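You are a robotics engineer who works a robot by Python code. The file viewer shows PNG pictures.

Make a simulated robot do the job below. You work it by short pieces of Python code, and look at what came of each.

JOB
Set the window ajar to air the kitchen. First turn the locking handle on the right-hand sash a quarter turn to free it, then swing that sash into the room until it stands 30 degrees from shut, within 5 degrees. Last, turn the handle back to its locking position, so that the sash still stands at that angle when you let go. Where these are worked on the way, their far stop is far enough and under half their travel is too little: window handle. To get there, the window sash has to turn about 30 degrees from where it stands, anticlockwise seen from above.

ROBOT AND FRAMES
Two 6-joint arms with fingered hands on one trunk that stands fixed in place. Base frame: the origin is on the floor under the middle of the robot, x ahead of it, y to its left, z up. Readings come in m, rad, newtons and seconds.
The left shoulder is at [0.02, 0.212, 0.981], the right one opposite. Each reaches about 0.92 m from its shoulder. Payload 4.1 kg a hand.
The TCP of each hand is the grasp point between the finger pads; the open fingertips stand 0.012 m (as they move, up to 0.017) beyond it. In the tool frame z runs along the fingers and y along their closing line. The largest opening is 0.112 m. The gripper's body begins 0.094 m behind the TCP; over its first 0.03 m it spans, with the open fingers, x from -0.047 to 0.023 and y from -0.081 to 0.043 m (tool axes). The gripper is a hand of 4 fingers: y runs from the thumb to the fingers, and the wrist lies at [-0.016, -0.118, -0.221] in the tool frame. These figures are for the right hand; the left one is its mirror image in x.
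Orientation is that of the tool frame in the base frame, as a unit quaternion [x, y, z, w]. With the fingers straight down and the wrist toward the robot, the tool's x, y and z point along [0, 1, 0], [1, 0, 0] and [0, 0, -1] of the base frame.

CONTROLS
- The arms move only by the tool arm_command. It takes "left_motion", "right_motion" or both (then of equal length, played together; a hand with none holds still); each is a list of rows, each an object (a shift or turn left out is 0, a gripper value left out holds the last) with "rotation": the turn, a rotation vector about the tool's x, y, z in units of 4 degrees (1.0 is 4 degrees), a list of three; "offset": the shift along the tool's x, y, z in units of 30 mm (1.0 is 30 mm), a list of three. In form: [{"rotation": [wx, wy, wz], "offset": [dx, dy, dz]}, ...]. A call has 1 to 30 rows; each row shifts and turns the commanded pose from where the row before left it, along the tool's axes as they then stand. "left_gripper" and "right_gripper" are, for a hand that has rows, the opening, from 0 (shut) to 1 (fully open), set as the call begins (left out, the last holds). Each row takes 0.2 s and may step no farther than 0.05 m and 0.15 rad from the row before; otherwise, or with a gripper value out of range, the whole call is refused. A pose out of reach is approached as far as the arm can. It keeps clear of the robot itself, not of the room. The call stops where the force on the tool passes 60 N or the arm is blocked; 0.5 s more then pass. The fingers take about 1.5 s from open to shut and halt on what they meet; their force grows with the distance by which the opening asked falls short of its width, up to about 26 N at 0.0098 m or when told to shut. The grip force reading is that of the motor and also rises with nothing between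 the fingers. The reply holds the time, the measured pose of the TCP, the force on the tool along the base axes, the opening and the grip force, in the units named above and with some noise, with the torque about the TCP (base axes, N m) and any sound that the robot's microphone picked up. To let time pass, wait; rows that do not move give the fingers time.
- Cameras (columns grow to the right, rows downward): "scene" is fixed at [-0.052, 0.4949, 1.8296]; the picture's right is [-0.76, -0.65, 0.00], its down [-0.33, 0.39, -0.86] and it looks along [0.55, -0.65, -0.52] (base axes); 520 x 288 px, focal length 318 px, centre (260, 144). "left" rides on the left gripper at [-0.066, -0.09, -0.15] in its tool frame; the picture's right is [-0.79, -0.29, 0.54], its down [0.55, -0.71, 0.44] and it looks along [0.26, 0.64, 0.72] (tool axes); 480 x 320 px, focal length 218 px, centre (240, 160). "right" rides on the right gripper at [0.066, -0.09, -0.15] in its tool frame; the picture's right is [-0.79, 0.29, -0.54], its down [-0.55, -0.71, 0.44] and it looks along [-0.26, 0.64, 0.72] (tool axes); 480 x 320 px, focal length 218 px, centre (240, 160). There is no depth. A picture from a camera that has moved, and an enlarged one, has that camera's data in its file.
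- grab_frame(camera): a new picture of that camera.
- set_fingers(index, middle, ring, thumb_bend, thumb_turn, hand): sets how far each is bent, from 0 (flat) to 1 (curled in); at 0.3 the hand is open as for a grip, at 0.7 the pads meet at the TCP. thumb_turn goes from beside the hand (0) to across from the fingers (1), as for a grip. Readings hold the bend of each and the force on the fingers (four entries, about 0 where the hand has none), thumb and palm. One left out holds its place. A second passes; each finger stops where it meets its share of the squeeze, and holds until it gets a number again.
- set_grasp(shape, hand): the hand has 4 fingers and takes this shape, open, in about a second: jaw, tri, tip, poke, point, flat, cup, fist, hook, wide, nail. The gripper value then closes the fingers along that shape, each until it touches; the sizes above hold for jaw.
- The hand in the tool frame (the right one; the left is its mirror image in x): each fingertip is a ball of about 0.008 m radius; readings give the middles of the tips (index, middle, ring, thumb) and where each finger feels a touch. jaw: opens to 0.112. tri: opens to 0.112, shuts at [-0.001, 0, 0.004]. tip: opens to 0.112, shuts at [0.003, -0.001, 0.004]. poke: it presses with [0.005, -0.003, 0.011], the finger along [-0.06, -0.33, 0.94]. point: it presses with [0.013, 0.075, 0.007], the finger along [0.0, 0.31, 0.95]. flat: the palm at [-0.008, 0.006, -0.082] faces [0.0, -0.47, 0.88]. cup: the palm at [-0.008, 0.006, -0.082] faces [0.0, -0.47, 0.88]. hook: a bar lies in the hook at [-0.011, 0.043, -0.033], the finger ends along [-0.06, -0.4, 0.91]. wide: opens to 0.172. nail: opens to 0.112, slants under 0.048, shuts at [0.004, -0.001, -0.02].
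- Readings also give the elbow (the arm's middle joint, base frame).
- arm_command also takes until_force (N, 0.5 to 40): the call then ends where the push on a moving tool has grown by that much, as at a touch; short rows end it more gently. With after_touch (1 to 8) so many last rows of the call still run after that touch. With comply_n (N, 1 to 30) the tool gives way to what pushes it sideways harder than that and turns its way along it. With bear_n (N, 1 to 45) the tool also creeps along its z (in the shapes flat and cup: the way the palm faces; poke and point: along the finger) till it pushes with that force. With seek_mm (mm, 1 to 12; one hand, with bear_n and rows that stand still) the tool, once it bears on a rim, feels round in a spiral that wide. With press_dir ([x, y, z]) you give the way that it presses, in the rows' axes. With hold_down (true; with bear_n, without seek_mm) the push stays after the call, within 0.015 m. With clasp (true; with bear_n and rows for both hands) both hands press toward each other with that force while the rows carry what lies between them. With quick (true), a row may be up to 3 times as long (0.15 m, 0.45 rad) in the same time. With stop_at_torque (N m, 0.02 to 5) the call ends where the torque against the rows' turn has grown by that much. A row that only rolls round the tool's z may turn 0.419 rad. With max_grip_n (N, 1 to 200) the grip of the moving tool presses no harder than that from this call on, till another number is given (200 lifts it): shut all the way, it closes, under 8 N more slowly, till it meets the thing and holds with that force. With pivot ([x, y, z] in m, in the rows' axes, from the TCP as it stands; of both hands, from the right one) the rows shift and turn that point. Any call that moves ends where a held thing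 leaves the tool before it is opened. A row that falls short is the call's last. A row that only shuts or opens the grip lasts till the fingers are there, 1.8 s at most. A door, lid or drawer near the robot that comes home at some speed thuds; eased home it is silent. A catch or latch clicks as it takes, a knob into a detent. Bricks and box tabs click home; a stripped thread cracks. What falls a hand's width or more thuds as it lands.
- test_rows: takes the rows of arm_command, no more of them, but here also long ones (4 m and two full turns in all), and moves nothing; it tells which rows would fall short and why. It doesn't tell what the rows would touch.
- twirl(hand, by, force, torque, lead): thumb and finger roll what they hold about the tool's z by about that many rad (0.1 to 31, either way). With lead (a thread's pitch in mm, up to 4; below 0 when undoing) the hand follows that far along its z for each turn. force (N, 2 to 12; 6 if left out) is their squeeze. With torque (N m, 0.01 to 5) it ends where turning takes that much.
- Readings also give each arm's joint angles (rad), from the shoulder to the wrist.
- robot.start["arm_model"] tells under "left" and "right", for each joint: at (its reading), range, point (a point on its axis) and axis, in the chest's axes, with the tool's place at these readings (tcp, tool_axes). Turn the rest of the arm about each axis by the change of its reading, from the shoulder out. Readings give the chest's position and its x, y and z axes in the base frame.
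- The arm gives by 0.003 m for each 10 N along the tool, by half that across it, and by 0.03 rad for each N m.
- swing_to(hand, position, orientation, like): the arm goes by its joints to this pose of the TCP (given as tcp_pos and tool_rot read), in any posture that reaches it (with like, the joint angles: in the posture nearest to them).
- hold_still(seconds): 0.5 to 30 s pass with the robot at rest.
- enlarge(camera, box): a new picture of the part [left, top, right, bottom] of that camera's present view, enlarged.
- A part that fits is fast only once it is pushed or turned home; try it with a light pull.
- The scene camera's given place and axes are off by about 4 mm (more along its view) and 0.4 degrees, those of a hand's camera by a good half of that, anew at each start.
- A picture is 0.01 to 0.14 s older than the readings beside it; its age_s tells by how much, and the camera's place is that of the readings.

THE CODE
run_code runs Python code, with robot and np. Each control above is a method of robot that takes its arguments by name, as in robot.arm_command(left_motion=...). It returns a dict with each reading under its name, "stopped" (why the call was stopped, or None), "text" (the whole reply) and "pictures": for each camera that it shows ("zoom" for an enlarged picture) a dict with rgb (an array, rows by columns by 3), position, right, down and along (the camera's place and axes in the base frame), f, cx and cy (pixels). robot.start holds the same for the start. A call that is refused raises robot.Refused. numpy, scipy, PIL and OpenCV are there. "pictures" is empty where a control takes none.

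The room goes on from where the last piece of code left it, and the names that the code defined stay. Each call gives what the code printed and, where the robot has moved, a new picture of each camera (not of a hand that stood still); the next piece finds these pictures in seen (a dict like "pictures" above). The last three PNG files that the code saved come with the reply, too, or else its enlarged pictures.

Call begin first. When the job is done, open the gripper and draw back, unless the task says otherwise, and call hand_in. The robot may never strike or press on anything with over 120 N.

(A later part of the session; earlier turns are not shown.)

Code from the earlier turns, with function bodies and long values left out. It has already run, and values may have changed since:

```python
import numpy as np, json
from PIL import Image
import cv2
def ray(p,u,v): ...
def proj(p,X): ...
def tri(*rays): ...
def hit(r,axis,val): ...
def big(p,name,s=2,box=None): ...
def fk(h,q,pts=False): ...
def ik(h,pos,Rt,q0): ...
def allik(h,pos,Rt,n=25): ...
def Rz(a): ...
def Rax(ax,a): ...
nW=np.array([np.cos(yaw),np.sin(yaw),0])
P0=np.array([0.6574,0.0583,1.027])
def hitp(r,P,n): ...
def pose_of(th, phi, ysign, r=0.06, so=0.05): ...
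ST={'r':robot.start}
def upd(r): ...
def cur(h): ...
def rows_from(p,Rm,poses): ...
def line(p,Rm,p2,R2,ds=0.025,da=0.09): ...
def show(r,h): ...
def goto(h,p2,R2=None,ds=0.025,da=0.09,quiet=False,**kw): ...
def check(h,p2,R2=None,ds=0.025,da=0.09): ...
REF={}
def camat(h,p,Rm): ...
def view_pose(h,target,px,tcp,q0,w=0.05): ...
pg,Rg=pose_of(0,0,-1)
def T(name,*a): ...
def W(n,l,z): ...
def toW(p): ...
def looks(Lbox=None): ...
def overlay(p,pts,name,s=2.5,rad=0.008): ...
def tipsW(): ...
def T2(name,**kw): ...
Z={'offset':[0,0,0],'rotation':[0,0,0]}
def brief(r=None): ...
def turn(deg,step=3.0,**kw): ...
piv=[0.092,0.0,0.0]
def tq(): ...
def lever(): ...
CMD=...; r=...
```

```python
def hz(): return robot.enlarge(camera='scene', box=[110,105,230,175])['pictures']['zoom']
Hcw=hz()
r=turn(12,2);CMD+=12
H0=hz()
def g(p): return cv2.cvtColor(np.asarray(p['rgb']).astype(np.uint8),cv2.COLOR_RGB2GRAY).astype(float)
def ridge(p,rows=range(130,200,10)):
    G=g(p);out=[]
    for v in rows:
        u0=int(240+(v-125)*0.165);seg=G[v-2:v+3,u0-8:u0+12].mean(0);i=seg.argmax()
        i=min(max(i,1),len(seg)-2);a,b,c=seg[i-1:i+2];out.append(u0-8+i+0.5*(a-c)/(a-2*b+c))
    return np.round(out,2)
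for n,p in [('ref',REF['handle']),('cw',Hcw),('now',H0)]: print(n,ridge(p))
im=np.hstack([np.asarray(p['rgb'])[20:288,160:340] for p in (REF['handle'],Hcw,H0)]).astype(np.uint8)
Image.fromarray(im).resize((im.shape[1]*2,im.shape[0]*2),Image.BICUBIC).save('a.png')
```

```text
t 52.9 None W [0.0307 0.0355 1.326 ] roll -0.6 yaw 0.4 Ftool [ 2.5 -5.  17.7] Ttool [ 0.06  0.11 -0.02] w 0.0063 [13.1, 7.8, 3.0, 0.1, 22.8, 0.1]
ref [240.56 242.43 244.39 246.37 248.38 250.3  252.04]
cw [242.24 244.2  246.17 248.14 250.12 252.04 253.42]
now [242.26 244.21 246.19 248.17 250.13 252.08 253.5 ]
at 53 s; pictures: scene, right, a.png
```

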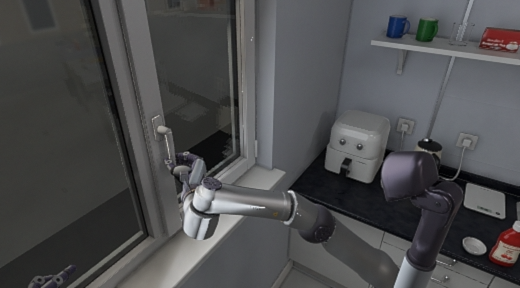

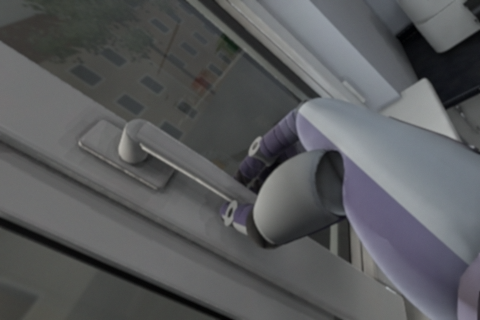

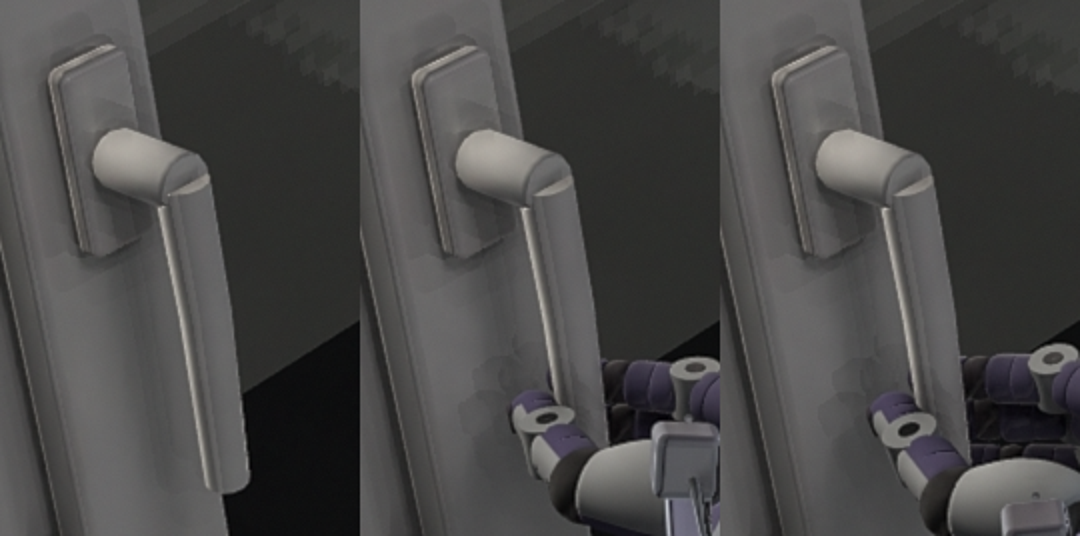

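```python
def Ft():
    r=ST['r'];p,Rm=cur('right');return Rm.T@np.array(r.get('right_mean force',r['right_force']))
def nudge(d,**kw):
    r=upd(robot.arm_command(right_motion=[{'offset':(np.array(d)/0.03).tolist()}]+[Z]*3,**kw));brief();return r
for k in range(5):
    F=Ft()
    if F[2]<1:break
    nudge([0,0,min(0.003,(F[2]+2)/3500)])
print(ST['r'].get('right_touch'),ridge(hz()))
for k in range(5):
    r=turn(3,1.5,until_force=15);CMD+=3
    print('   cmd',CMD,'torque %.2f lever %.1f'%(tq(),lever()),ridge(hz()))
    if r['stopped'] or abs(tq())>2.5 or lever()>3:break
    if Ft()[2]>2: nudge([0,0,min(0.002,(Ft()[2]+1)/3500)])
print(ST['r'].get('right_touch'))
A2,B2,C2=looks()
```

```text
t 53.8 None W [0.0279 0.0356 1.3258] roll -0.6 yaw 0.3 Ftool [ 2.2 -5.3 11.9] Ttool [ 0.03  0.1  -0.03] w 0.0063 [12.4, 7.1, 2.5, 0.1, 22.4, 0.0]
t 54.7 None W [0.0285 0.0361 1.3239] roll -0.6 yaw 0.1 Ftool [ 0.1 -3.7  6.4] Ttool [ 0.01 -0.   -0.08] w 0.0068 [11.9, 6.0, 1.9, 0.0, 21.9, 0.0]
t 55.6 None W [0.0254 0.0372 1.3262] roll -0.8 yaw 0.1 Ftool [ 0.1 -3.8  5.5] Ttool [-0.02  0.02 -0.05] w 0.0068 [11.9, 4.4, 1.7, 0.1, 21.1, 0.0]
t 56.5 None W [0.025  0.0361 1.3257] roll -0.8 yaw 0.1 Ftool [-0.2 -3.8  3.5] Ttool [0.   0.02 0.03] w 0.007 [12.3, 3.5, 1.3, 0.0, 20.1, 0.0]
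t 57.4 None W [0.0232 0.0353 1.3262] roll -0.8 yaw 0.1 Ftool [ 0.8 -3.3  2.9] Ttool [-0.05  0.03 -0.03] w 0.0059 [13.0, 2.7, 1.7, 0.1, 20.3, 0.0]
[[0.0086, 0.0108, -0.0133], [-0.0109, 0.009, -0.008], [-0.0296, 0.0102, -0.0086], [0.002, -0.0038, -0.0103]] [242.24 244.2  246.16 248.13 250.11 252.05 253.43]
t 58.4 None W [0.0237 0.0349 1.3254] roll 2.2 yaw 0.2 Ftool [  0.8 -10.1   3. ] Ttool [-0.09  0.03  0.03] w 0.0057 [12.2, 1.8, 0.7, 0.0, 23.3, 0.0]
   cmd 3 torque 0.96 lever 0.3 [242.22 244.2  246.16 248.13 250.11 252.05 253.45]
t 59.3 None W [0.0233 0.0349 1.3254] roll 2.2 yaw 0.0 Ftool [  1.  -10.2   2. ] Ttool [-0.12 -0.01  0.  ] w 0.0062 [12.2, 1.3, 0.5, 0.1, 22.6, 0.0]
t 60.5 None W [0.0223 0.0346 1.3247] roll 5.6 yaw 0.3 Ftool [  2.  -17.1   4.4] Ttool [-0.24 -0.02  0.  ] w 0.0068 [9.7, 1.7, 0.0, 0.0, 26.4, 0.0]
   cmd 6 torque 1.57 lever -1.3 [242.22 244.19 246.18 248.13 250.12 252.07 253.43]
t 61.4 None W [0.0228 0.0337 1.3255] roll 5.4 yaw 0.1 Ftool [  1.5 -15.5   1.7] Ttool [-0.22  0.02  0.04] w 0.0064 [4.9, 0.8, 0.1, 0.0, 24.3, 0.1]
t 62.6 None W [0.0213 0.031  1.3255] roll 8.3 yaw 0.2 Ftool [  4.4 -21.6   2.8] Ttool [-0.28 -0.08  0.03] w 0.0063 [3.1, 0.2, 0.1, 0.0, 27.5, 0.1]
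   cmd 9 torque 2.02 lever 0.5 [242.22 244.22 246.17 248.14 250.13 252.07 253.49]
t 63.5 None W [0.0205 0.03   1.3256] roll 8.1 yaw 0.2 Ftool [  4.1 -21.    1.8] Ttool [-0.28 -0.12  0.02] w 0.0063 [2.6, 0.1, 0.0, 0.0, 27.6, 0.1]
t 64.5 None W [0.0212 0.0293 1.3259] roll 11.5 yaw 0.2 Ftool [  7.5 -25.8   2.3] Ttool [-0.37 -0.12  0.05] w 0.0064 [1.8, 0.0, 0.0, 0.1, 30.7, 0.1]
   cmd 12 torque 2.42 lever 0.4 [242.23 244.21 246.18 248.16 250.13 252.09 253.55]
t 65.4 None W [0.0209 0.029  1.3259] roll 11.5 yaw 0.2 Ftool [  7.2 -26.5   0.9] Ttool [-0.4  -0.11  0.07] w 0.0064 [1.5, 0.0, 0.0, 0.0, 30.7, 0.1]
t 66.4 None W [0.0198 0.026  1.3259] roll 14.5 yaw 0.4 Ftool [  7.9 -30.    0.8] Ttool [-0.43 -0.12  0.04] w 0.0064 [1.2, 0.1, 0.0, 0.1, 33.0, 0.0]
   cmd 15 torque 2.81 lever 2.1 [242.41 244.61 246.89 249.02 251.16 253.25 255.13]
[[0.0096, 0.0049, -0.0153], None, None, [0.0035, -0.0109, -0.0126]]
at 66 s; pictures: scene, right, 101_zoom.png, 102_zoom.png, 103_zoom.png
```

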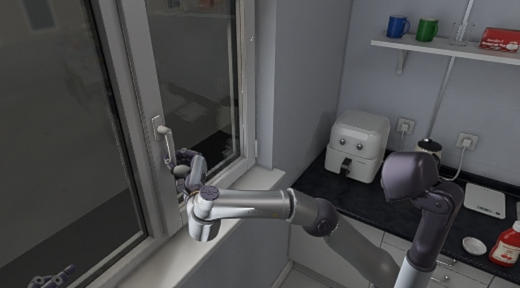

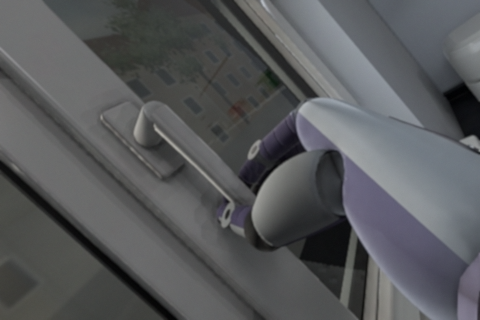

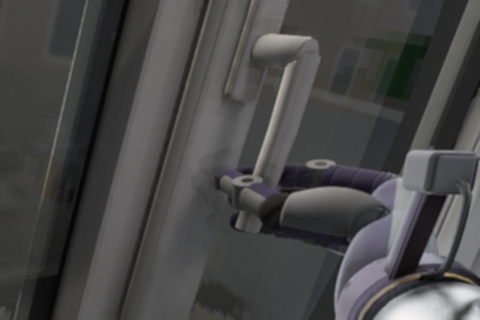

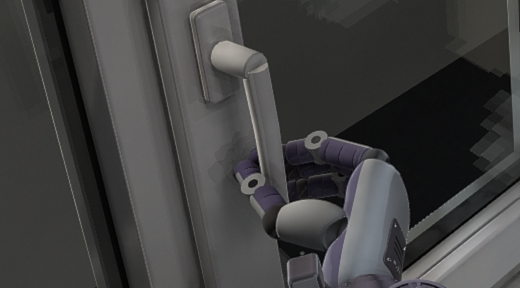

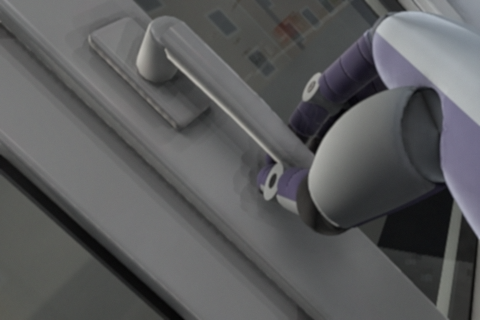

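```python
def lever():
    r=ST['r'];p,Rm=cur('right');t=r.get('right_touch')
    y=t[3][1]+0.0085 if t and t[3] else (t[0][1]-0.0085 if t and t[0] else 0)
    w=toW(p+Rm@np.array([0.003,y,0]))
    return np.degrees(np.arctan2(0.033-w[1],1.4185-w[2])),np.hypot(0.033-w[1],1.4185-w[2])
for k in range(5):
    r=turn(4,2,until_force=15);CMD+=4
    print('   cmd',CMD,'torque %.2f lever %.1f r %.4f'%(tq(),*lever()),r.get('right_touch'))
    if r['stopped'] or abs(tq())>3.6:break
A2,B2,C2=looks()
```

```text
t 67.4 None W [0.02   0.0212 1.3272] roll 18.5 yaw 0.6 Ftool [  7.  -30.    1.3] Ttool [-0.43 -0.12  0.07] w 0.0064 [1.3, 0.0, 0.0, 0.1, 33.5, 0.0]
   cmd 19 torque 2.84 lever 5.1 r 0.0898 [[0.0092, 0.0043, -0.0155], None, None, [0.0035, -0.0115, -0.0127]]
t 68.4 None W [0.0209 0.0158 1.3273] roll 22.8 yaw 0.6 Ftool [  7.4 -29.6   0.1] Ttool [-0.42 -0.08  0.04] w 0.0065 [1.3, 0.0, 0.0, 0.0, 33.5, 0.0]
   cmd 23 torque 2.77 lever 8.1 r 0.0907 [[0.0095, 0.0048, -0.0153], None, None, [0.0025, -0.0121, -0.0125]]
t 69.4 None W [0.0209 0.0096 1.3295] roll 26.9 yaw 0.1 Ftool [  7.5 -29.9   0.3] Ttool [-0.48 -0.12  0.06] w 0.0065 [1.2, 0.1, 0.1, 0.0, 34.0, 0.1]
   cmd 27 torque 2.82 lever 12.1 r 0.0900 [[0.0091, 0.0043, -0.0158], None, None, [0.0029, -0.0122, -0.0131]]
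t 70.4 None W [0.0197 0.0023 1.3312] roll 30.9 yaw 0.1 Ftool [  7.  -30.1   0.5] Ttool [-0.45 -0.11  0.06] w 0.0067 [1.2, 0.0, 0.0, 0.1, 34.0, 0.1]
   cmd 31 torque 2.83 lever 17.2 r 0.0902 [[0.0097, 0.0053, -0.0157], None, None, [0.0032, -0.0114, -0.0129]]
t 71.4 None W [ 0.0206 -0.0036  1.3336] roll 34.8 yaw 0.0 Ftool [  7.6 -29.9   0. ] Ttool [-0.48 -0.15  0.05] w 0.0067 [1.1, 0.0, 0.0, 0.1, 34.1, 0.0]
   cmd 35 torque 2.80 lever 20.2 r 0.0905 [[0.0088, 0.0045, -0.0155], None, None, [0.0037, -0.0129, -0.0122]]
at 71 s; pictures: scene, right, 110_zoom.png, 111_zoom.png, 112_zoom.png
```

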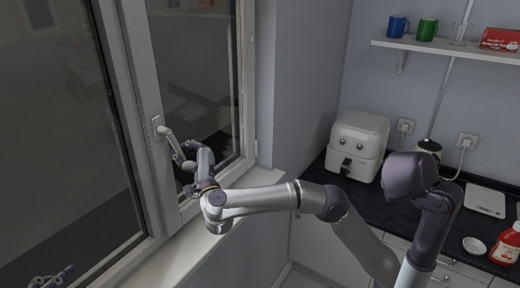

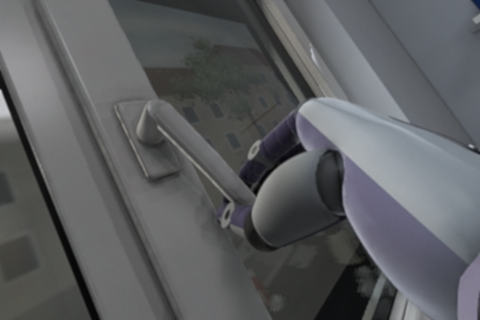

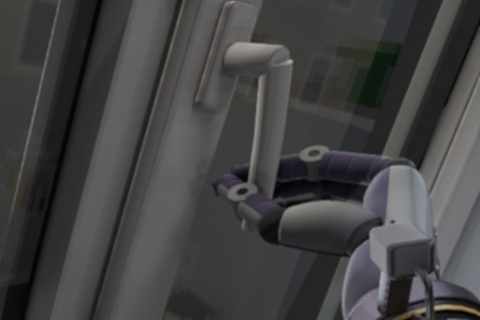

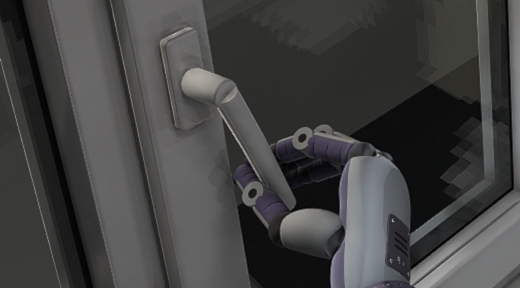

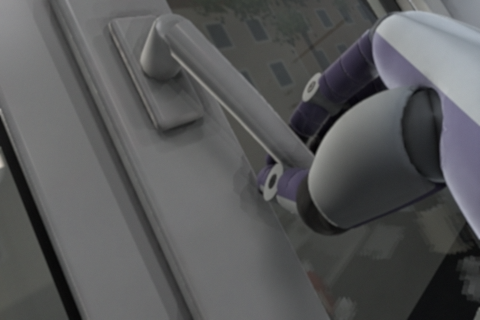

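```python
while CMD<104:
    d=10 if CMD<85 else 4
    r=turn(d,2,until_force=10);CMD+=d
    lv=lever()
    print('   cmd',CMD,'torque %.2f lever %.1f r %.4f'%(tq(),*lv))
    if r['stopped'] or abs(tq())>3.3 or lv[0]>89:break
print(r.get('right_touch'))
A2,B2,C2=looks()
```

```text
t 73.0 None W [ 0.0194 -0.0156  1.3407] roll 44.9 yaw 0.1 Ftool [  6.  -30.   -2.9] Ttool [-0.42 -0.07  0.04] w 0.0066 [1.1, 0.1, 0.0, 0.0, 34.1, 0.1]
   cmd 45 torque 2.80 lever 29.1 r 0.0898
t 74.6 None W [ 0.0184 -0.0279  1.3509] roll 54.9 yaw 0.2 Ftool [  4.7 -30.5  -2. ] Ttool [-0.48 -0.08  0.05] w 0.0068 [1.1, 0.1, 0.0, 0.0, 34.3, 0.0]
   cmd 55 torque 2.85 lever 39.4 r 0.0889
t 76.2 None W [ 0.0179 -0.0378  1.3628] roll 64.8 yaw -0.1 Ftool [  4.7 -31.3  -4.6] Ttool [-0.46 -0.08  0.02] w 0.0069 [1.0, 0.1, 0.1, 0.0, 35.1, 0.0]
   cmd 65 torque 2.90 lever 48.9 r 0.0881
t 77.8 None W [ 0.0175 -0.0458  1.3776] roll 74.4 yaw 0.1 Ftool [  3.5 -31.7  -4.5] Ttool [-0.53 -0.03  0.07] w 0.0072 [0.9, 0.0, 0.0, 0.0, 35.3, 0.0]
   cmd 75 torque 2.98 lever 58.4 r 0.0873
t 79.4 None W [ 0.0163 -0.0519  1.3929] roll 84.7 yaw -0.0 Ftool [  2.5 -32.8  -5.7] Ttool [-0.53 -0.03 -0.03] w 0.0073 [0.7, 0.0, 0.0, 0.0, 35.8, 0.1]
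   cmd 85 torque 2.99 lever 68.8 r 0.0873
t 80.4 None W [ 0.017  -0.0534  1.4037] roll 88.5 yaw 0.0 Ftool [  0.3 -32.4  -5.2] Ttool [-0.58  0.   -0.06] w 0.0074 [0.4, 0.0, 0.0, 0.1, 35.1, 0.0]
   cmd 89 torque 2.92 lever 75.2 r 0.0861
t 81.5 None W [ 0.0168 -0.0559  1.4106] roll 92.5 yaw 0.4 Ftool [  1.4 -32.5  -7.1] Ttool [-0.52 -0.01 -0.04] w 0.0075 [0.1, 0.1, 0.1, 0.0, 35.5, 0.0]
   cmd 93 torque 2.95 lever 80.5 r 0.0873
t 82.6 None W [ 0.0164 -0.0554  1.4171] roll 96.4 yaw 0.2 Ftool [  1.8 -32.3  -6.6] Ttool [-0.57 -0.   -0.01] w 0.0075 [0.1, 0.0, 0.1, 0.1, 35.7, 0.0]
   cmd 97 torque 2.96 lever 85.1 r 0.0864
t 83.5 None W [ 0.0154 -0.0552  1.4239] roll 100.7 yaw 0.1 Ftool [  2.7 -32.1  -5. ] Ttool [-0.57 -0.03  0.  ] w 0.0075 [0.2, 0.1, 0.0, 0.0, 35.5, 0.1]
   cmd 101 torque 2.96 lever 88.7 r 0.0866
t 84.8 stopped in row 4 (right hand): the held thing left the tool; the commanded pose is now the measured one W [ 0.0156 -0.0534  1.421 ] roll 104.5 yaw 0.7 Ftool [  3.9 -39.7  -9.8] Ttool [-0.25  0.02  0.05] w 0.0063 [2.8, 0.1, 0.1, 0.1, 12.3, 0.1]
   cmd 105 torque 3.69 lever 88.8 r 0.0845
[[0.0097, 0.0067, -0.0183], None, None, [-0.0013, -0.0122, -0.0214]]
at 85 s; pictures: scene, right, 124_zoom.png, 125_zoom.png, 126_zoom.png
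```

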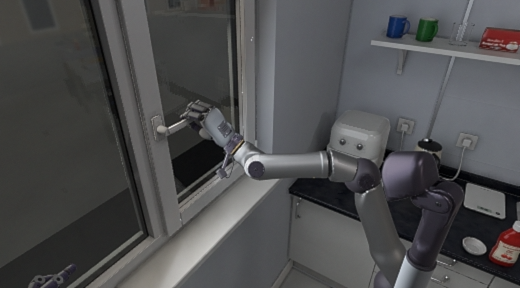

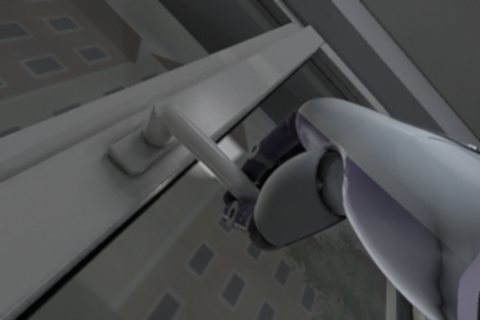

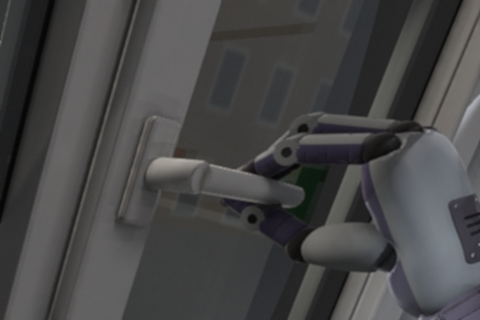

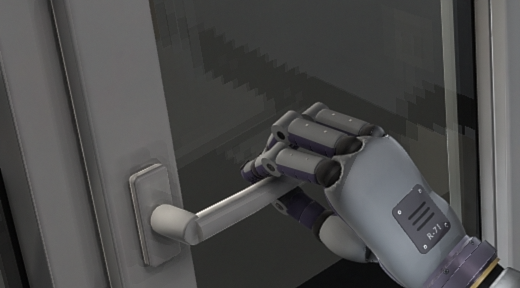

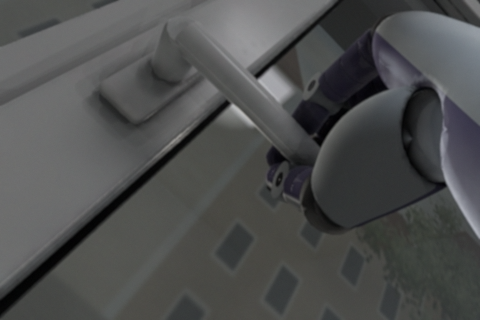

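```python
r=upd(robot.hold_still(seconds=0.5));brief();print(r['right_fingertips'],r.get('right_touch'),r['right_bend'],r['right_gripper_force'])
Hs=hz()
pts=[W(0.042,0.033-rr*np.sin(np.radians(a)),1.4185-rr*np.cos(np.radians(a))) for a in (90,) for rr in (0,0.03,0.06,0.09,0.115)]
overlay(B2,pts,'a.png',rad=0.002)
```

```text
t 85.3 None W [ 0.0156 -0.054   1.4213] roll 104.7 yaw 0.5 Ftool [ -0.9 -17.7  -2.5] Ttool [-0.4  -0.01  0.04] w 0.005 [2.2, 0.0, 0.1, 0.0, 20.8, 0.0]
[[0.0054, 0.0014, 0.0015], [-0.0108, -0.0003, -0.0001], [-0.0291, 0.0007, -0.002], [0.0011, -0.0078, 0.0024]] [[0.0098, 0.0064, -0.0181], None, None, [-0.0003, -0.0123, -0.0214]] [0.73, 0.74, 0.73, 0.68, 1.0] 26.0
at 85 s; pictures: scene, a.png
```

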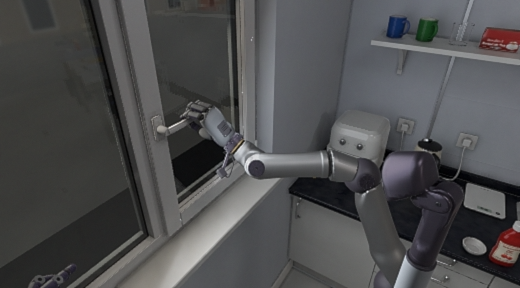

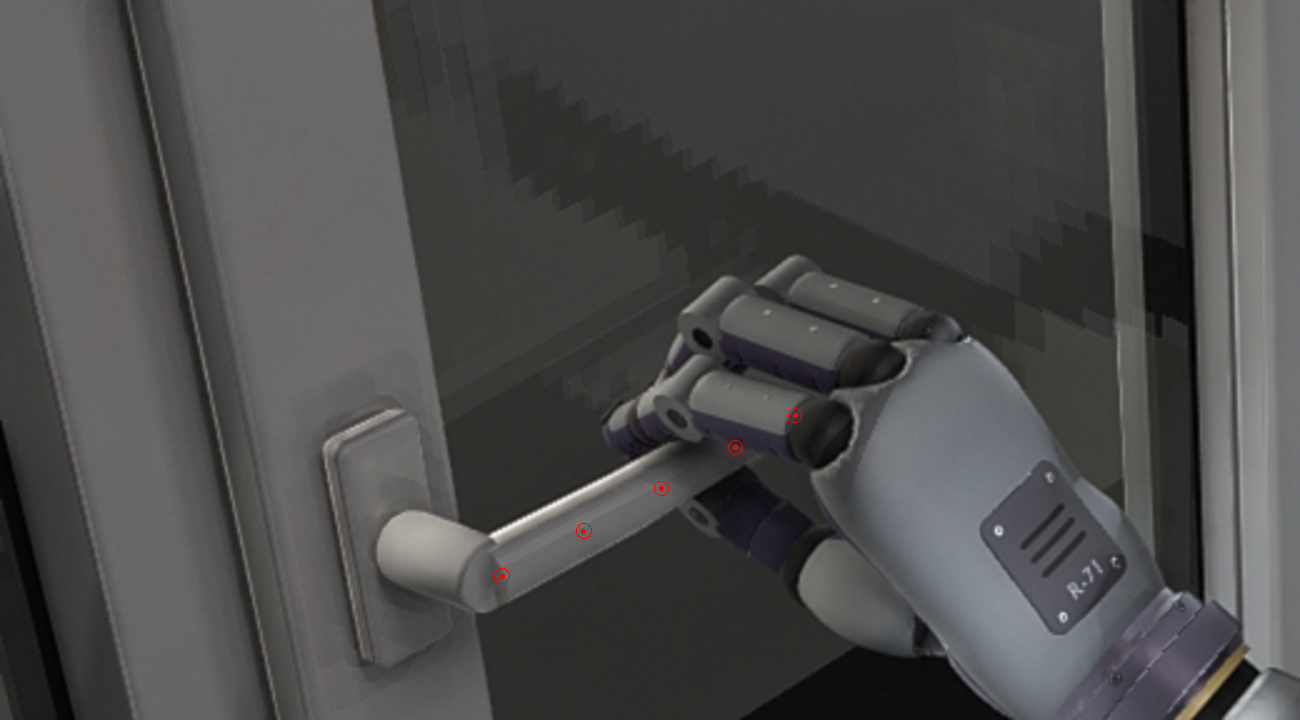

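```python
def Rroll(deg,th=0): return Rz(np.radians(th))@Rax(-nW,np.radians(deg))@Rg
r=goto('right',W(0.0165,-0.054,1.4165),Rroll(96),ds=0.004,da=0.04,quiet=True);brief()
r=upd(robot.arm_command(right_motion=[Z]*4,right_gripper=0.35));brief()
r=goto('right',W(0.035,0.033-0.087,1.4185),Rroll(90),ds=0.006,da=0.04,quiet=True,until_force=8);brief()
r=upd(robot.hold_still(seconds=0.5));brief()
A2,B2,C2=looks()
```

```text
t 86.6 None W [ 0.0144 -0.0522  1.4198] roll 96.1 yaw 0.2 Ftool [ -3.8 -13.1   1.4] Ttool [-0.29  0.07 -0.05] w 0.004 [1.3, 0.1, 0.1, 0.1, 12.2, 0.1]
t 88.7 None W [ 0.0149 -0.0521  1.4202] roll 95.9 yaw -0.1 Ftool [-0.5 -2.1  0.3] Ttool [-0.01  0.02 -0.01] w 0.0401 [0.0, 0.1, 0.1, 0.0, 0.0, 0.1]
t 89.9 None W [ 0.0375 -0.0551  1.4202] roll 90.1 yaw -0.0 Ftool [ 0.9 -0.   1.2] Ttool [ 0.01  0.03 -0.02] w 0.0401 [0.0, 0.0, 0.0, 0.1, 0.0, 0.0]
t 90.4 None W [ 0.0373 -0.055   1.42  ] roll 90.2 yaw 0.1 Ftool [ 0.1 -0.4  0.1] Ttool [-0.05 -0.    0.03] w 0.0401 [0.0, 0.0, 0.1, 0.0, 0.1, 0.0]
at 90 s; pictures: scene, right, 135_zoom.png, 136_zoom.png, 137_zoom.png
```

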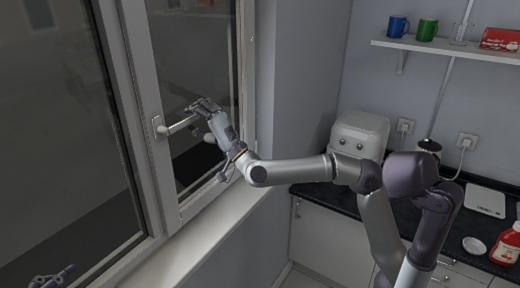

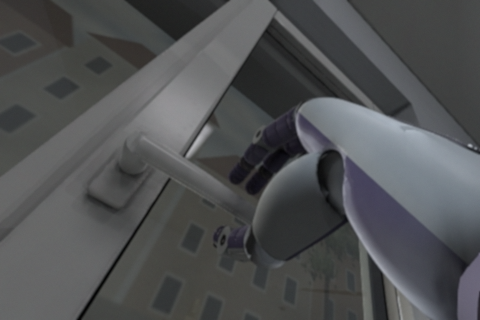

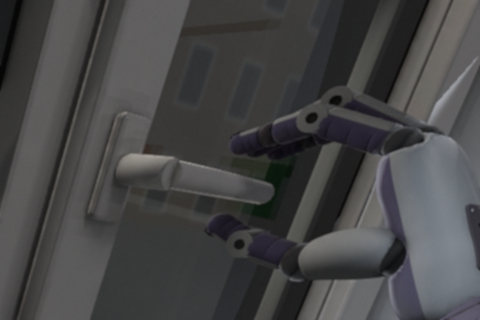

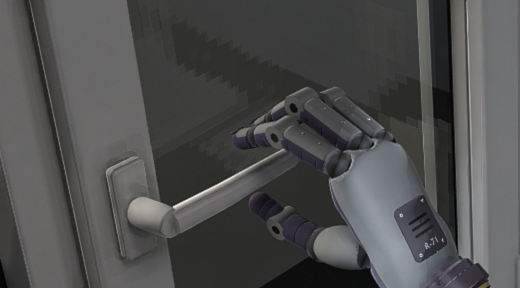

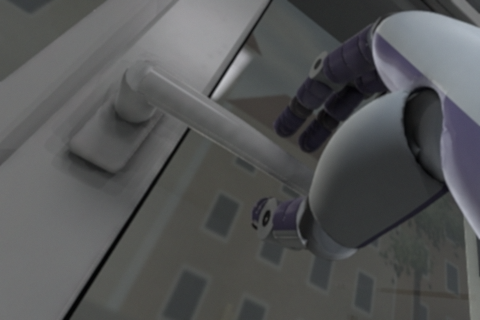

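```python
X,e=tri(ray(REF['L'],409.7-3.5,192.3+1.6),ray(REF['hinge'],279,97));print(X,e,toW(X))
for nm,u,v in [('left corner',388,632),('joint L',468,561),('joint R',895,197),('right corner',946,155)]:
    X=hit(ray(REF['bottom'],u/2.5,v/2.5),2,1.027);print(nm,X,toW(X), toW(hitp(ray(REF['bottom'],u/2.5,v/2.5),P0,nW)))
for n_ in (-0.01,0,0.005,0.01): print(n_,toW(hitp(ray(REF['hinge'],279,97),P0-n_*nW,nW)))
r=upd(robot.arm_command(right_motion=[{'offset':[0,-0.001/0.03,0.004/0.03]},Z,Z]));brief()
r=upd(robot.arm_command(right_motion=[Z]*6,right_gripper=0.0));brief();print(r.get('right_touch'))
```

```text
[ 0.7204 -0.3928  1.0927] [0.0026143157155102707, 0.002614315715510266] [-0.0028 -0.4555  1.0927]
left corner [0.6514 0.1238 1.027 ] [-0.0027  0.0657  1.027 ] [-0.      0.0677  1.0304]
joint L [0.6598 0.0674 1.027 ] [-0.0035  0.0087  1.027 ] [0.     0.0115 1.0314]
joint R [ 0.7073 -0.317   1.027 ] [ 0.0002 -0.3786  1.027 ] [ 0.     -0.3789  1.0267]
right corner [ 0.7134 -0.3751  1.027 ] [ 0.0018 -0.437   1.027 ] [ 0.     -0.4396  1.0248]
-0.01 [-0.01   -0.4628  1.0885]
0 [ 0.     -0.4478  1.0998]
0.005 [ 0.005  -0.4402  1.1054]
0.01 [ 0.01   -0.4327  1.1111]
t 91.1 None W [ 0.0343 -0.0551  1.4181] roll 90.1 yaw -0.0 Ftool [-0.1 -0.1  0.5] Ttool [ 0.01 -0.01  0.  ] w 0.0401 [0.0, 0.0, 0.1, 0.0, 0.1, 0.0]
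t 94.0 stopped in row 6 (right hand): the held thing left the tool; the commanded pose is now the measured one W [ 0.0343 -0.0552  1.4186] roll 90.1 yaw -0.0 Ftool [-0.1  0.1  0.6] Ttool [-0.02 -0.   -0.  ] w 0.0026 [0.0, 0.0, 0.1, 0.0, 0.9, 0.1]
[None, None, None, [0.0008, -0.0081, -0.032]]
at 94 s; pictures: scene, right
```

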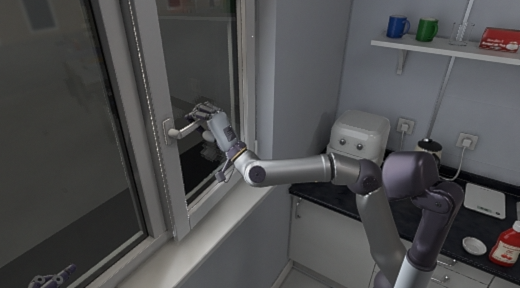

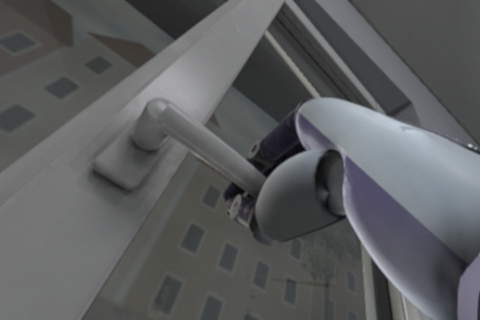

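```python
HG=W(0.0,-0.447,0.0)
r=upd(robot.hold_still(seconds=1.0));brief();print(r['right_fingertips'],r.get('right_touch'),r['right_bend'])
A2,B2,C2=looks()
big(A2,'a.png',2);big(B2,'b.png',2);big(C2,'c.png',2)
```

```text
t 95.0 None W [ 0.0341 -0.0552  1.4183] roll 90.1 yaw 0.0 Ftool [ 0.2 -1.1  0.2] Ttool [-0.06  0.01  0.  ] w 0.0001 [0.1, 0.0, 0.0, 0.0, 1.1, 0.0]
[[0.0075, 0.0071, 0.0034], [-0.0109, 0.0015, 0.0031], [-0.0304, 0.0028, -0.0006], [0.0008, -0.0013, 0.0006]] [None, None, None, [0.0006, -0.0082, -0.0319]] [0.7, 0.72, 0.72, 0.72, 1.0]
at 95 s; pictures: scene, right, a.png, b.png, c.png
```

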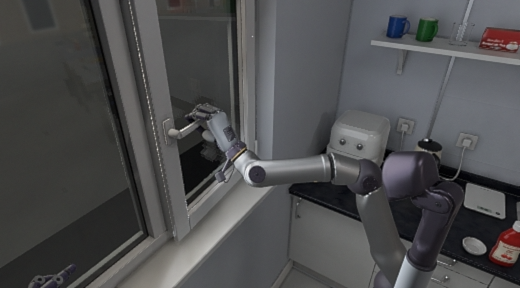

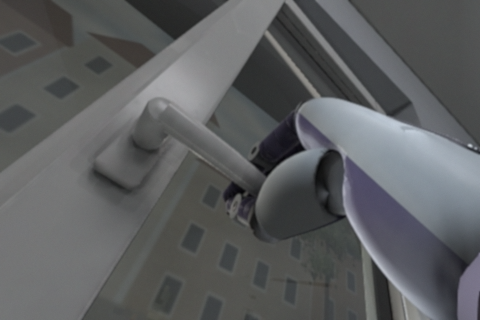

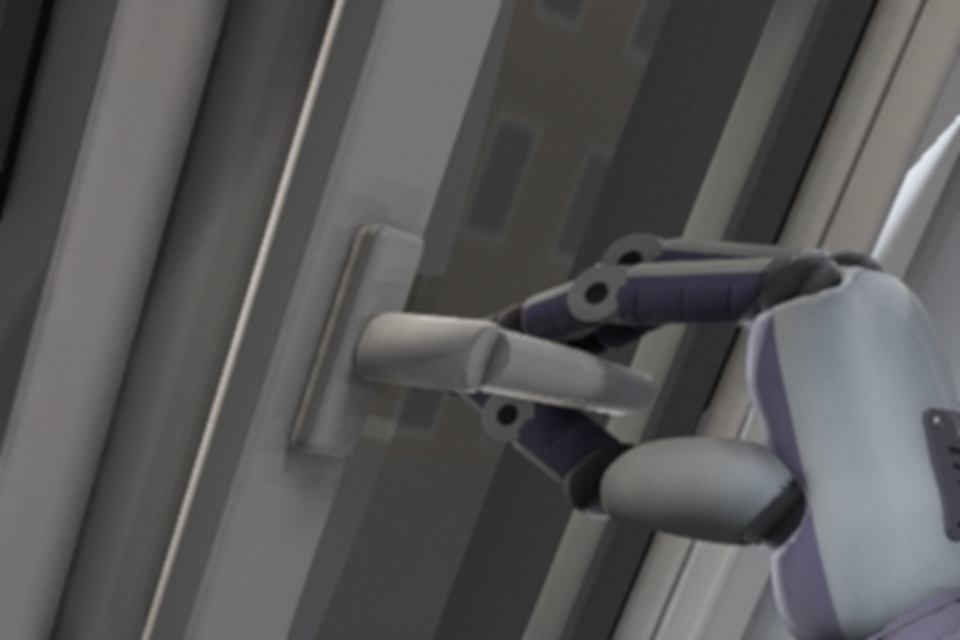

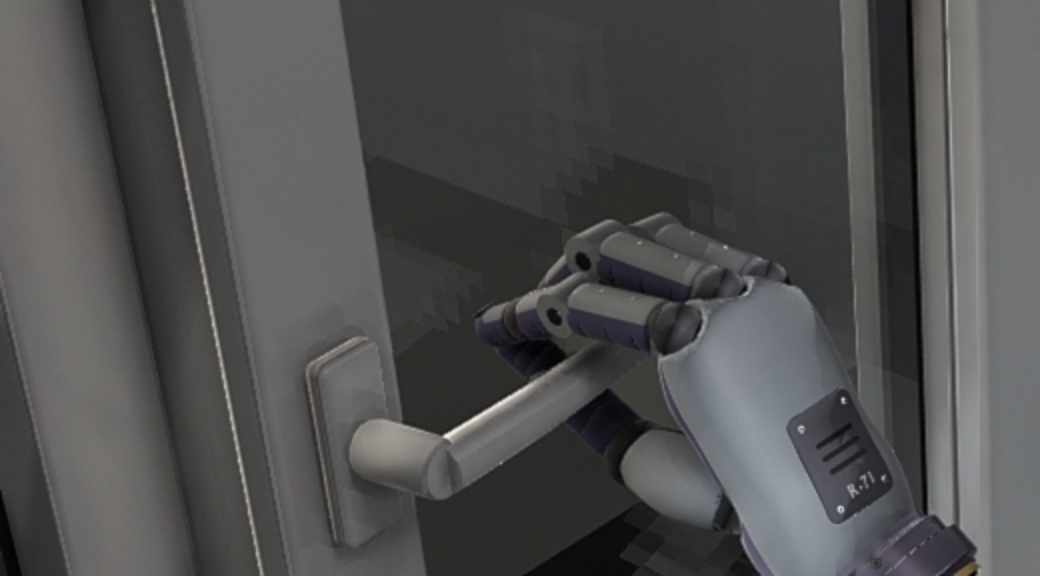

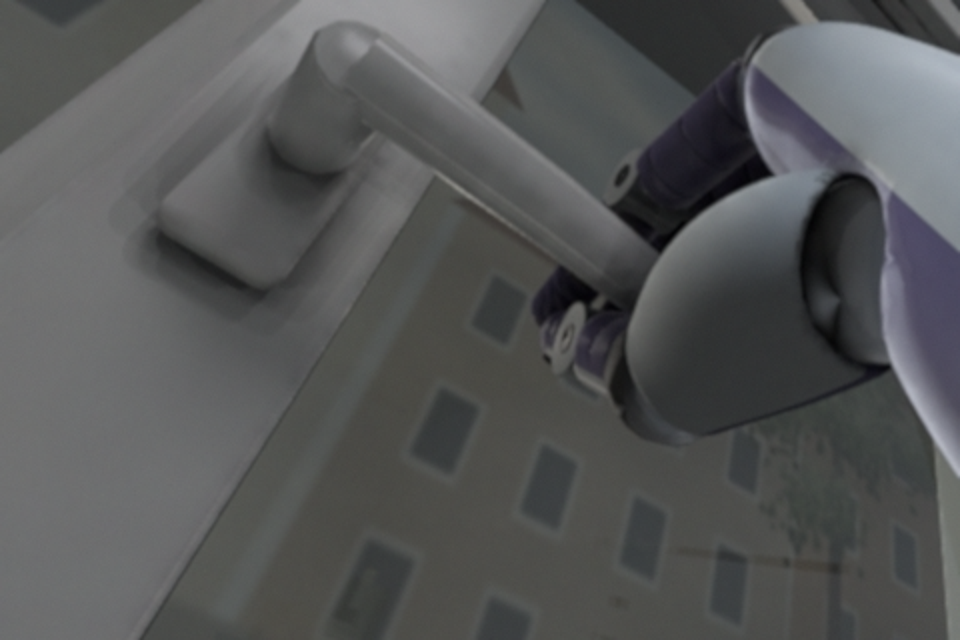

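```python
def Wp(th,n,l,z):
    h=np.array([HG[0],HG[1],0]);return h+Rz(np.radians(th))@(W(n,l,z)-h)
def toS(p,th):
    h=np.array([HG[0],HG[1],0]);return toW(h+Rz(-np.radians(th))@(p-h))
N0=hit(ray(REF['handle'],630/2.5,276/2.5),2,1.4185)
def ang(X,X0):
    a=(X-HG)[:2];b=(X0-HG)[:2]
    return np.degrees(np.arctan2(b[0]*a[1]-b[1]*a[0],a@b)),np.linalg.norm(a),np.linalg.norm(b)
print(toW(N0),ang(hit(ray(B2,443/2,468/2),2,1.4185),N0))
CP=[cur('right')]
def play(poses,zeros=2,**kw):
    rows=rows_from(*CP[0],poses)+[Z]*zeros
    r=upd(robot.arm_command(right_motion=rows,**kw))
    CP[0]=cur('right') if r['stopped'] else poses[-1]
    brief();return r
def hp(th,roll=90,n=0.019,rr=0.087,lead=0.0):
    a=np.radians(roll)
    return Wp(th,n,0.033-rr*np.sin(a),1.4185-rr*np.cos(a)),Rroll(roll,th)
r=play(line(*CP[0],*hp(3.5),ds=0.003,da=0.015),until_force=10)
TH=3.5
for t2 in (6,10,15):
    if r['stopped']:break
    r=play([hp(t) for t in np.linspace(TH,t2,int((t2-TH)/0.5)+1)[1:]],until_force=12);TH=t2
    print(TH,r.get('right_touch'))
A2,B2,C2=looks()
```

```text
[0.038  0.0344 1.4185] (np.float64(4.682418352850849), np.float64(0.4828654227159178), np.float64(0.48288813955606863))
t 96.6 None W [ 0.0406 -0.0564  1.418 ] roll 90.2 yaw 3.2 Ftool [ 1.3 -3.   0.4] Ttool [-0.12 -0.02  0.01] w 0.0001 [0.0, 0.0, 0.1, 0.0, 2.9, 0.0]
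t 98.2 None W [ 0.0597 -0.0566  1.4171] roll 90.2 yaw 5.8 Ftool [-0.5 -2.7  0.7] Ttool [-0.1   0.01  0.01] w 0.0001 [0.0, 0.1, 0.1, 0.0, 2.2, 0.1]
6 [None, None, None, [0.0011, -0.0091, -0.0289]]
t 100.4 None W [ 0.0864 -0.0642  1.4179] roll 90.1 yaw 10.0 Ftool [ 0.3 -4.6  0.2] Ttool [-0.14 -0.01  0.04] w 0.0001 [0.0, 0.0, 0.0, 0.0, 3.7, 0.0]
10 [None, None, None, [0.0012, -0.0082, -0.0299]]
t 103.0 None W [ 0.1188 -0.0726  1.4184] roll 90.0 yaw 15.0 Ftool [ 0.1 -2.3  0.2] Ttool [-0.08 -0.01  0.  ] w 0.0001 [0.0, 0.1, 0.0, 0.0, 1.8, 0.1]
15 [None, None, None, [0.0005, -0.0079, -0.0311]]
Traceback (most recent call last):
  File "code32", line 26, in <module>
    A2,B2,C2=looks()
             ~~~~~^^
  File "code15", line 8, in looks
    u,v=proj(REF['L'],p+[0,0,0.02]);a=robot.enlarge(camera='left', box=[u-75,v-50,u+75,v+50])['pictures']['zoom']
                                      ~~~~~~~~~~~~~^^^^^^^^^^^^^^^^^^^^^^^^^^^^^^^^^^^^^^^^^^
Refused: 515.8326552500058 is not a number from 0 to 480
at 103 s; pictures: scene, right
```

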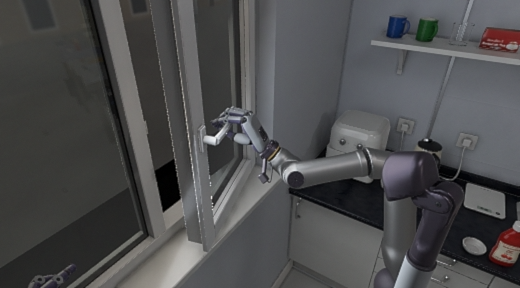

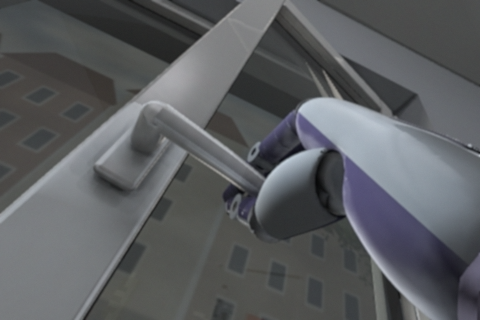

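```python
def zoomat(cam,X,hw,hh):
    p=robot.grab_frame(camera=cam)['pictures'][cam];H,Wd=p['rgb'].shape[:2]
    u,v=proj(p,X);u=float(np.clip(u,hw,Wd-hw));v=float(np.clip(v,hh,H-hh))
    return robot.enlarge(camera=cam, box=[u-hw,v-hh,u+hw,v+hh])['pictures']['zoom']
def looks():
    p,_=cur('right')
    return zoomat('left',p,75,50),zoomat('scene',p,65,36),robot.enlarge(camera='right', box=[100,90,310,310])['pictures']['zoom']
ql=view_pose('left',Wp(30,0.04,0.0,1.36),(350,130),np.array([0.42,0.44,1.32]),ST['r']['left_joint angles'])
pl,Rl,PP=fk('left',ql,True);print(ql,pl,PP[[3,5]],camat('left',pl,Rl)['position'])
r=goto('left',pl,Rl)
for t2 in (21,27):
    r=play([hp(t) for t in np.linspace(TH,t2,int((t2-TH)/0.5)+1)[1:]],until_force=12);TH=t2
    print(TH,r.get('right_touch'),r['right_joint angles'])
    if r['stopped']:break
A2,B2,C2=looks()
big(A2,'a.png',2);big(B2,'b.png',2);big(C2,'c.png',2)
```

```text
[ 0.7961  0.3991  0.      0.5558  1.6195  1.9071 -1.0573] [0.4189 0.4243 1.3208] [[0.1446 0.4442 1.2463]
 [0.3176 0.6545 1.3194]] [0.2793 0.5486 1.3171]
t 105.7 stopped None
   tcp_pos [0.4194, 0.4256, 1.3212]
   tool_rot [0.827, 0.221, 0.093, 0.509]
   force [0.5, 0.0, 0.3]
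   ft_torque [0.01, 0.03, -0.03]
   grip_width 0.1117
   gripper_force 0.1
   finger forces [0.0, 0.0, 0.0, 0.0, 0.0, 0.0]
   joint angles [0.798, 0.401, 0.0, 0.552, 1.625, 1.908, -1.059]
t 108.6 None W [ 0.1568 -0.0884  1.4186] roll 90.2 yaw 20.8 Ftool [-0.5 -3.6  0.4] Ttool [-0.13  0.02 -0.03] w 0.0001 [0.0, 0.0, 0.1, 0.1, 2.6, 0.1]
21 [None, None, None, [0.0007, -0.0069, -0.0298]] [-0.635, 0.079, 0.0, 1.934, -0.051, -0.899, -0.291]
t 111.6 None W [ 0.1924 -0.1048  1.4177] roll 90.0 yaw 27.1 Ftool [ 0.6 -2.1  0.4] Ttool [-0.04 -0.01  0.01] w 0.0001 [0.1, 0.1, 0.0, 0.0, 2.0, 0.0]
27 [None, None, None, [0.0019, -0.0067, -0.0298]] [-0.56, -0.028, 0.0, 2.042, -0.244, -0.895, -0.075]
at 112 s; pictures: scene, right, left, a.png, b.png, c.png
```

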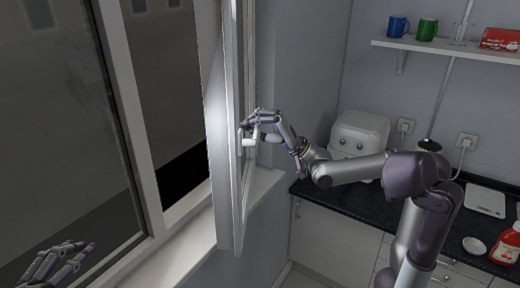

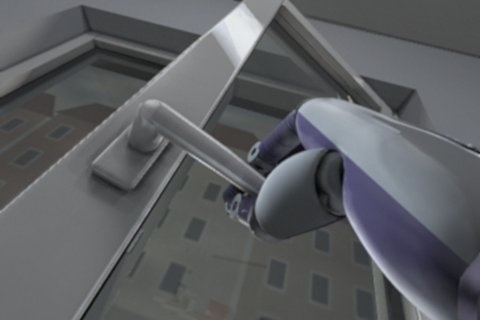

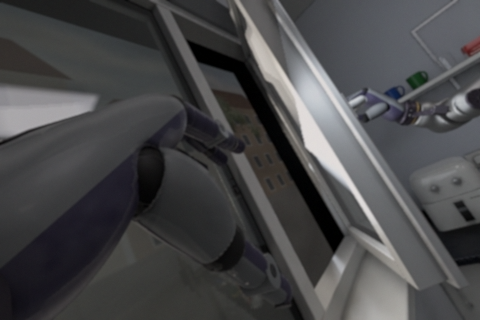

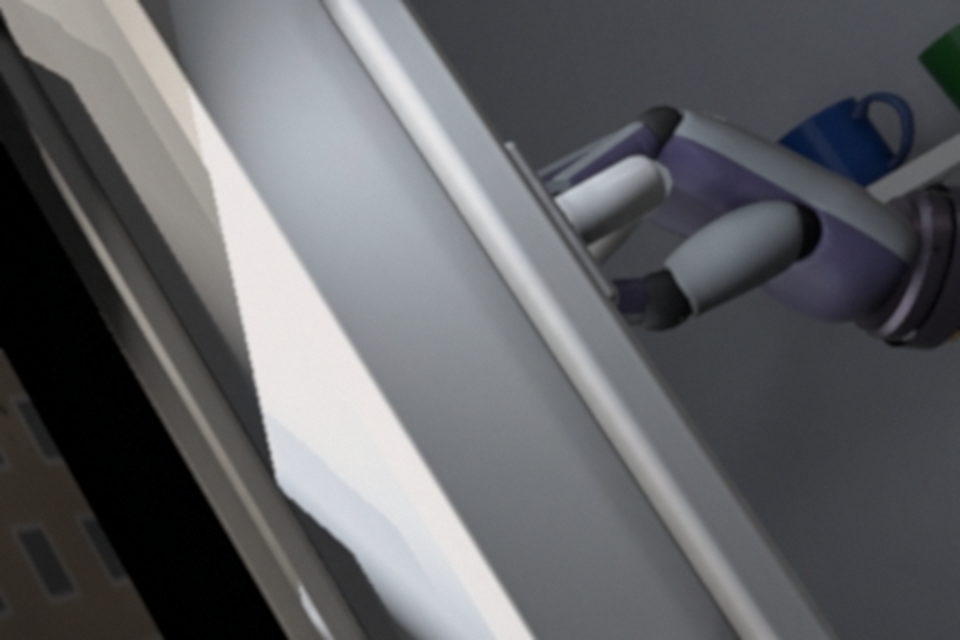

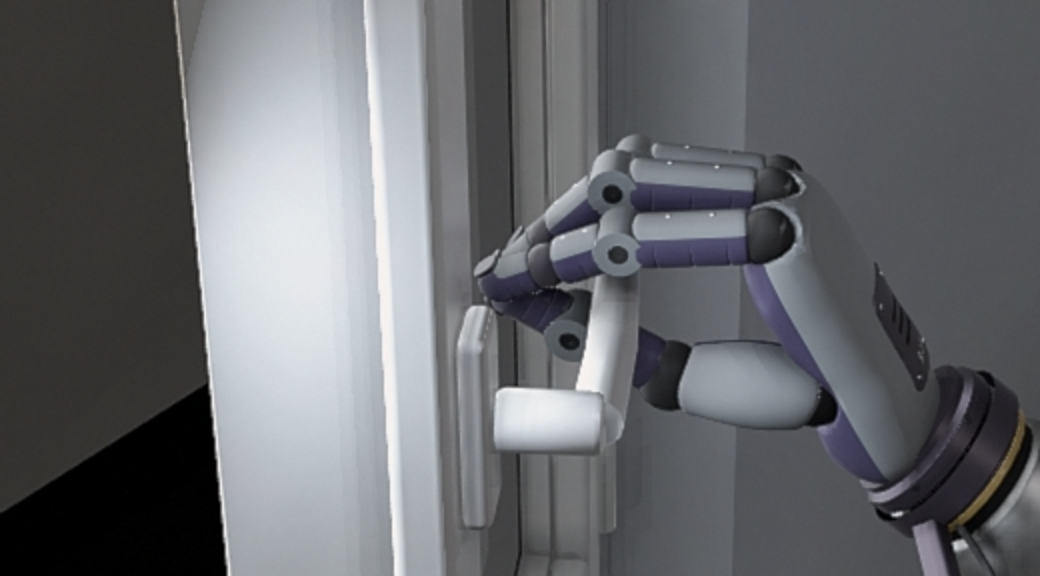

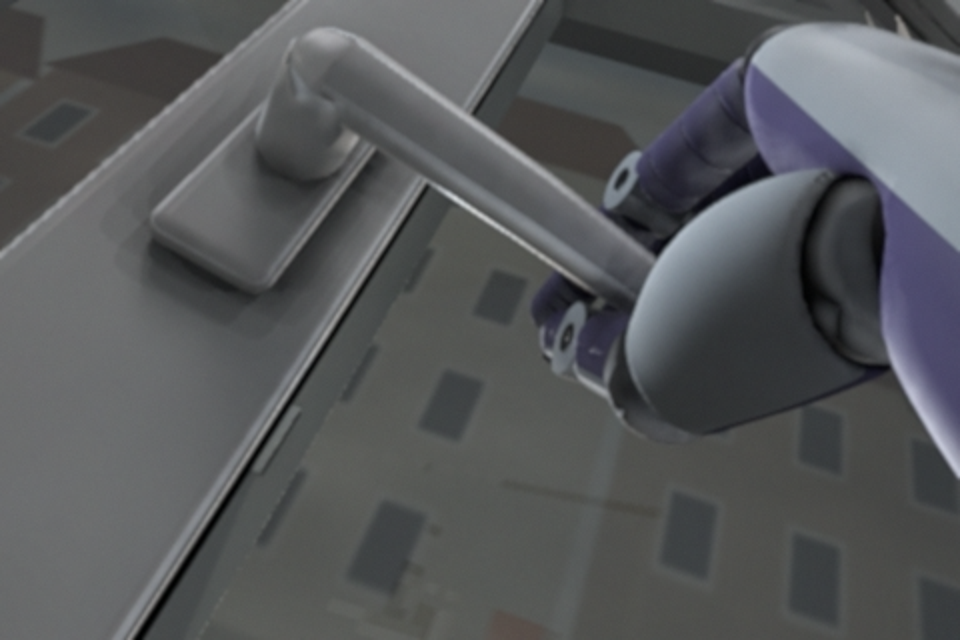

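```python
print(ang(hit(ray(B2,607/2,420/2),2,1.4185),N0))
K0=hit(ray(REF['bottom'],388/2.5,632/2.5),2,1.027)
Bb=robot.enlarge(camera='scene', box=[160,150,320,270])['pictures']['zoom']
pts=[Wp(t,-0.0027,0.0657,1.027) for t in (25,30,35)]+[Wp(t,0,-0.3786,1.027) for t in (30,)]
overlay(Bb,pts,'a.png',rad=0.003)
```

```text
(np.float64(29.149224670447616), np.float64(0.4821233929643469), np.float64(0.48288813955606863))
at 112 s; pictures: a.png
```

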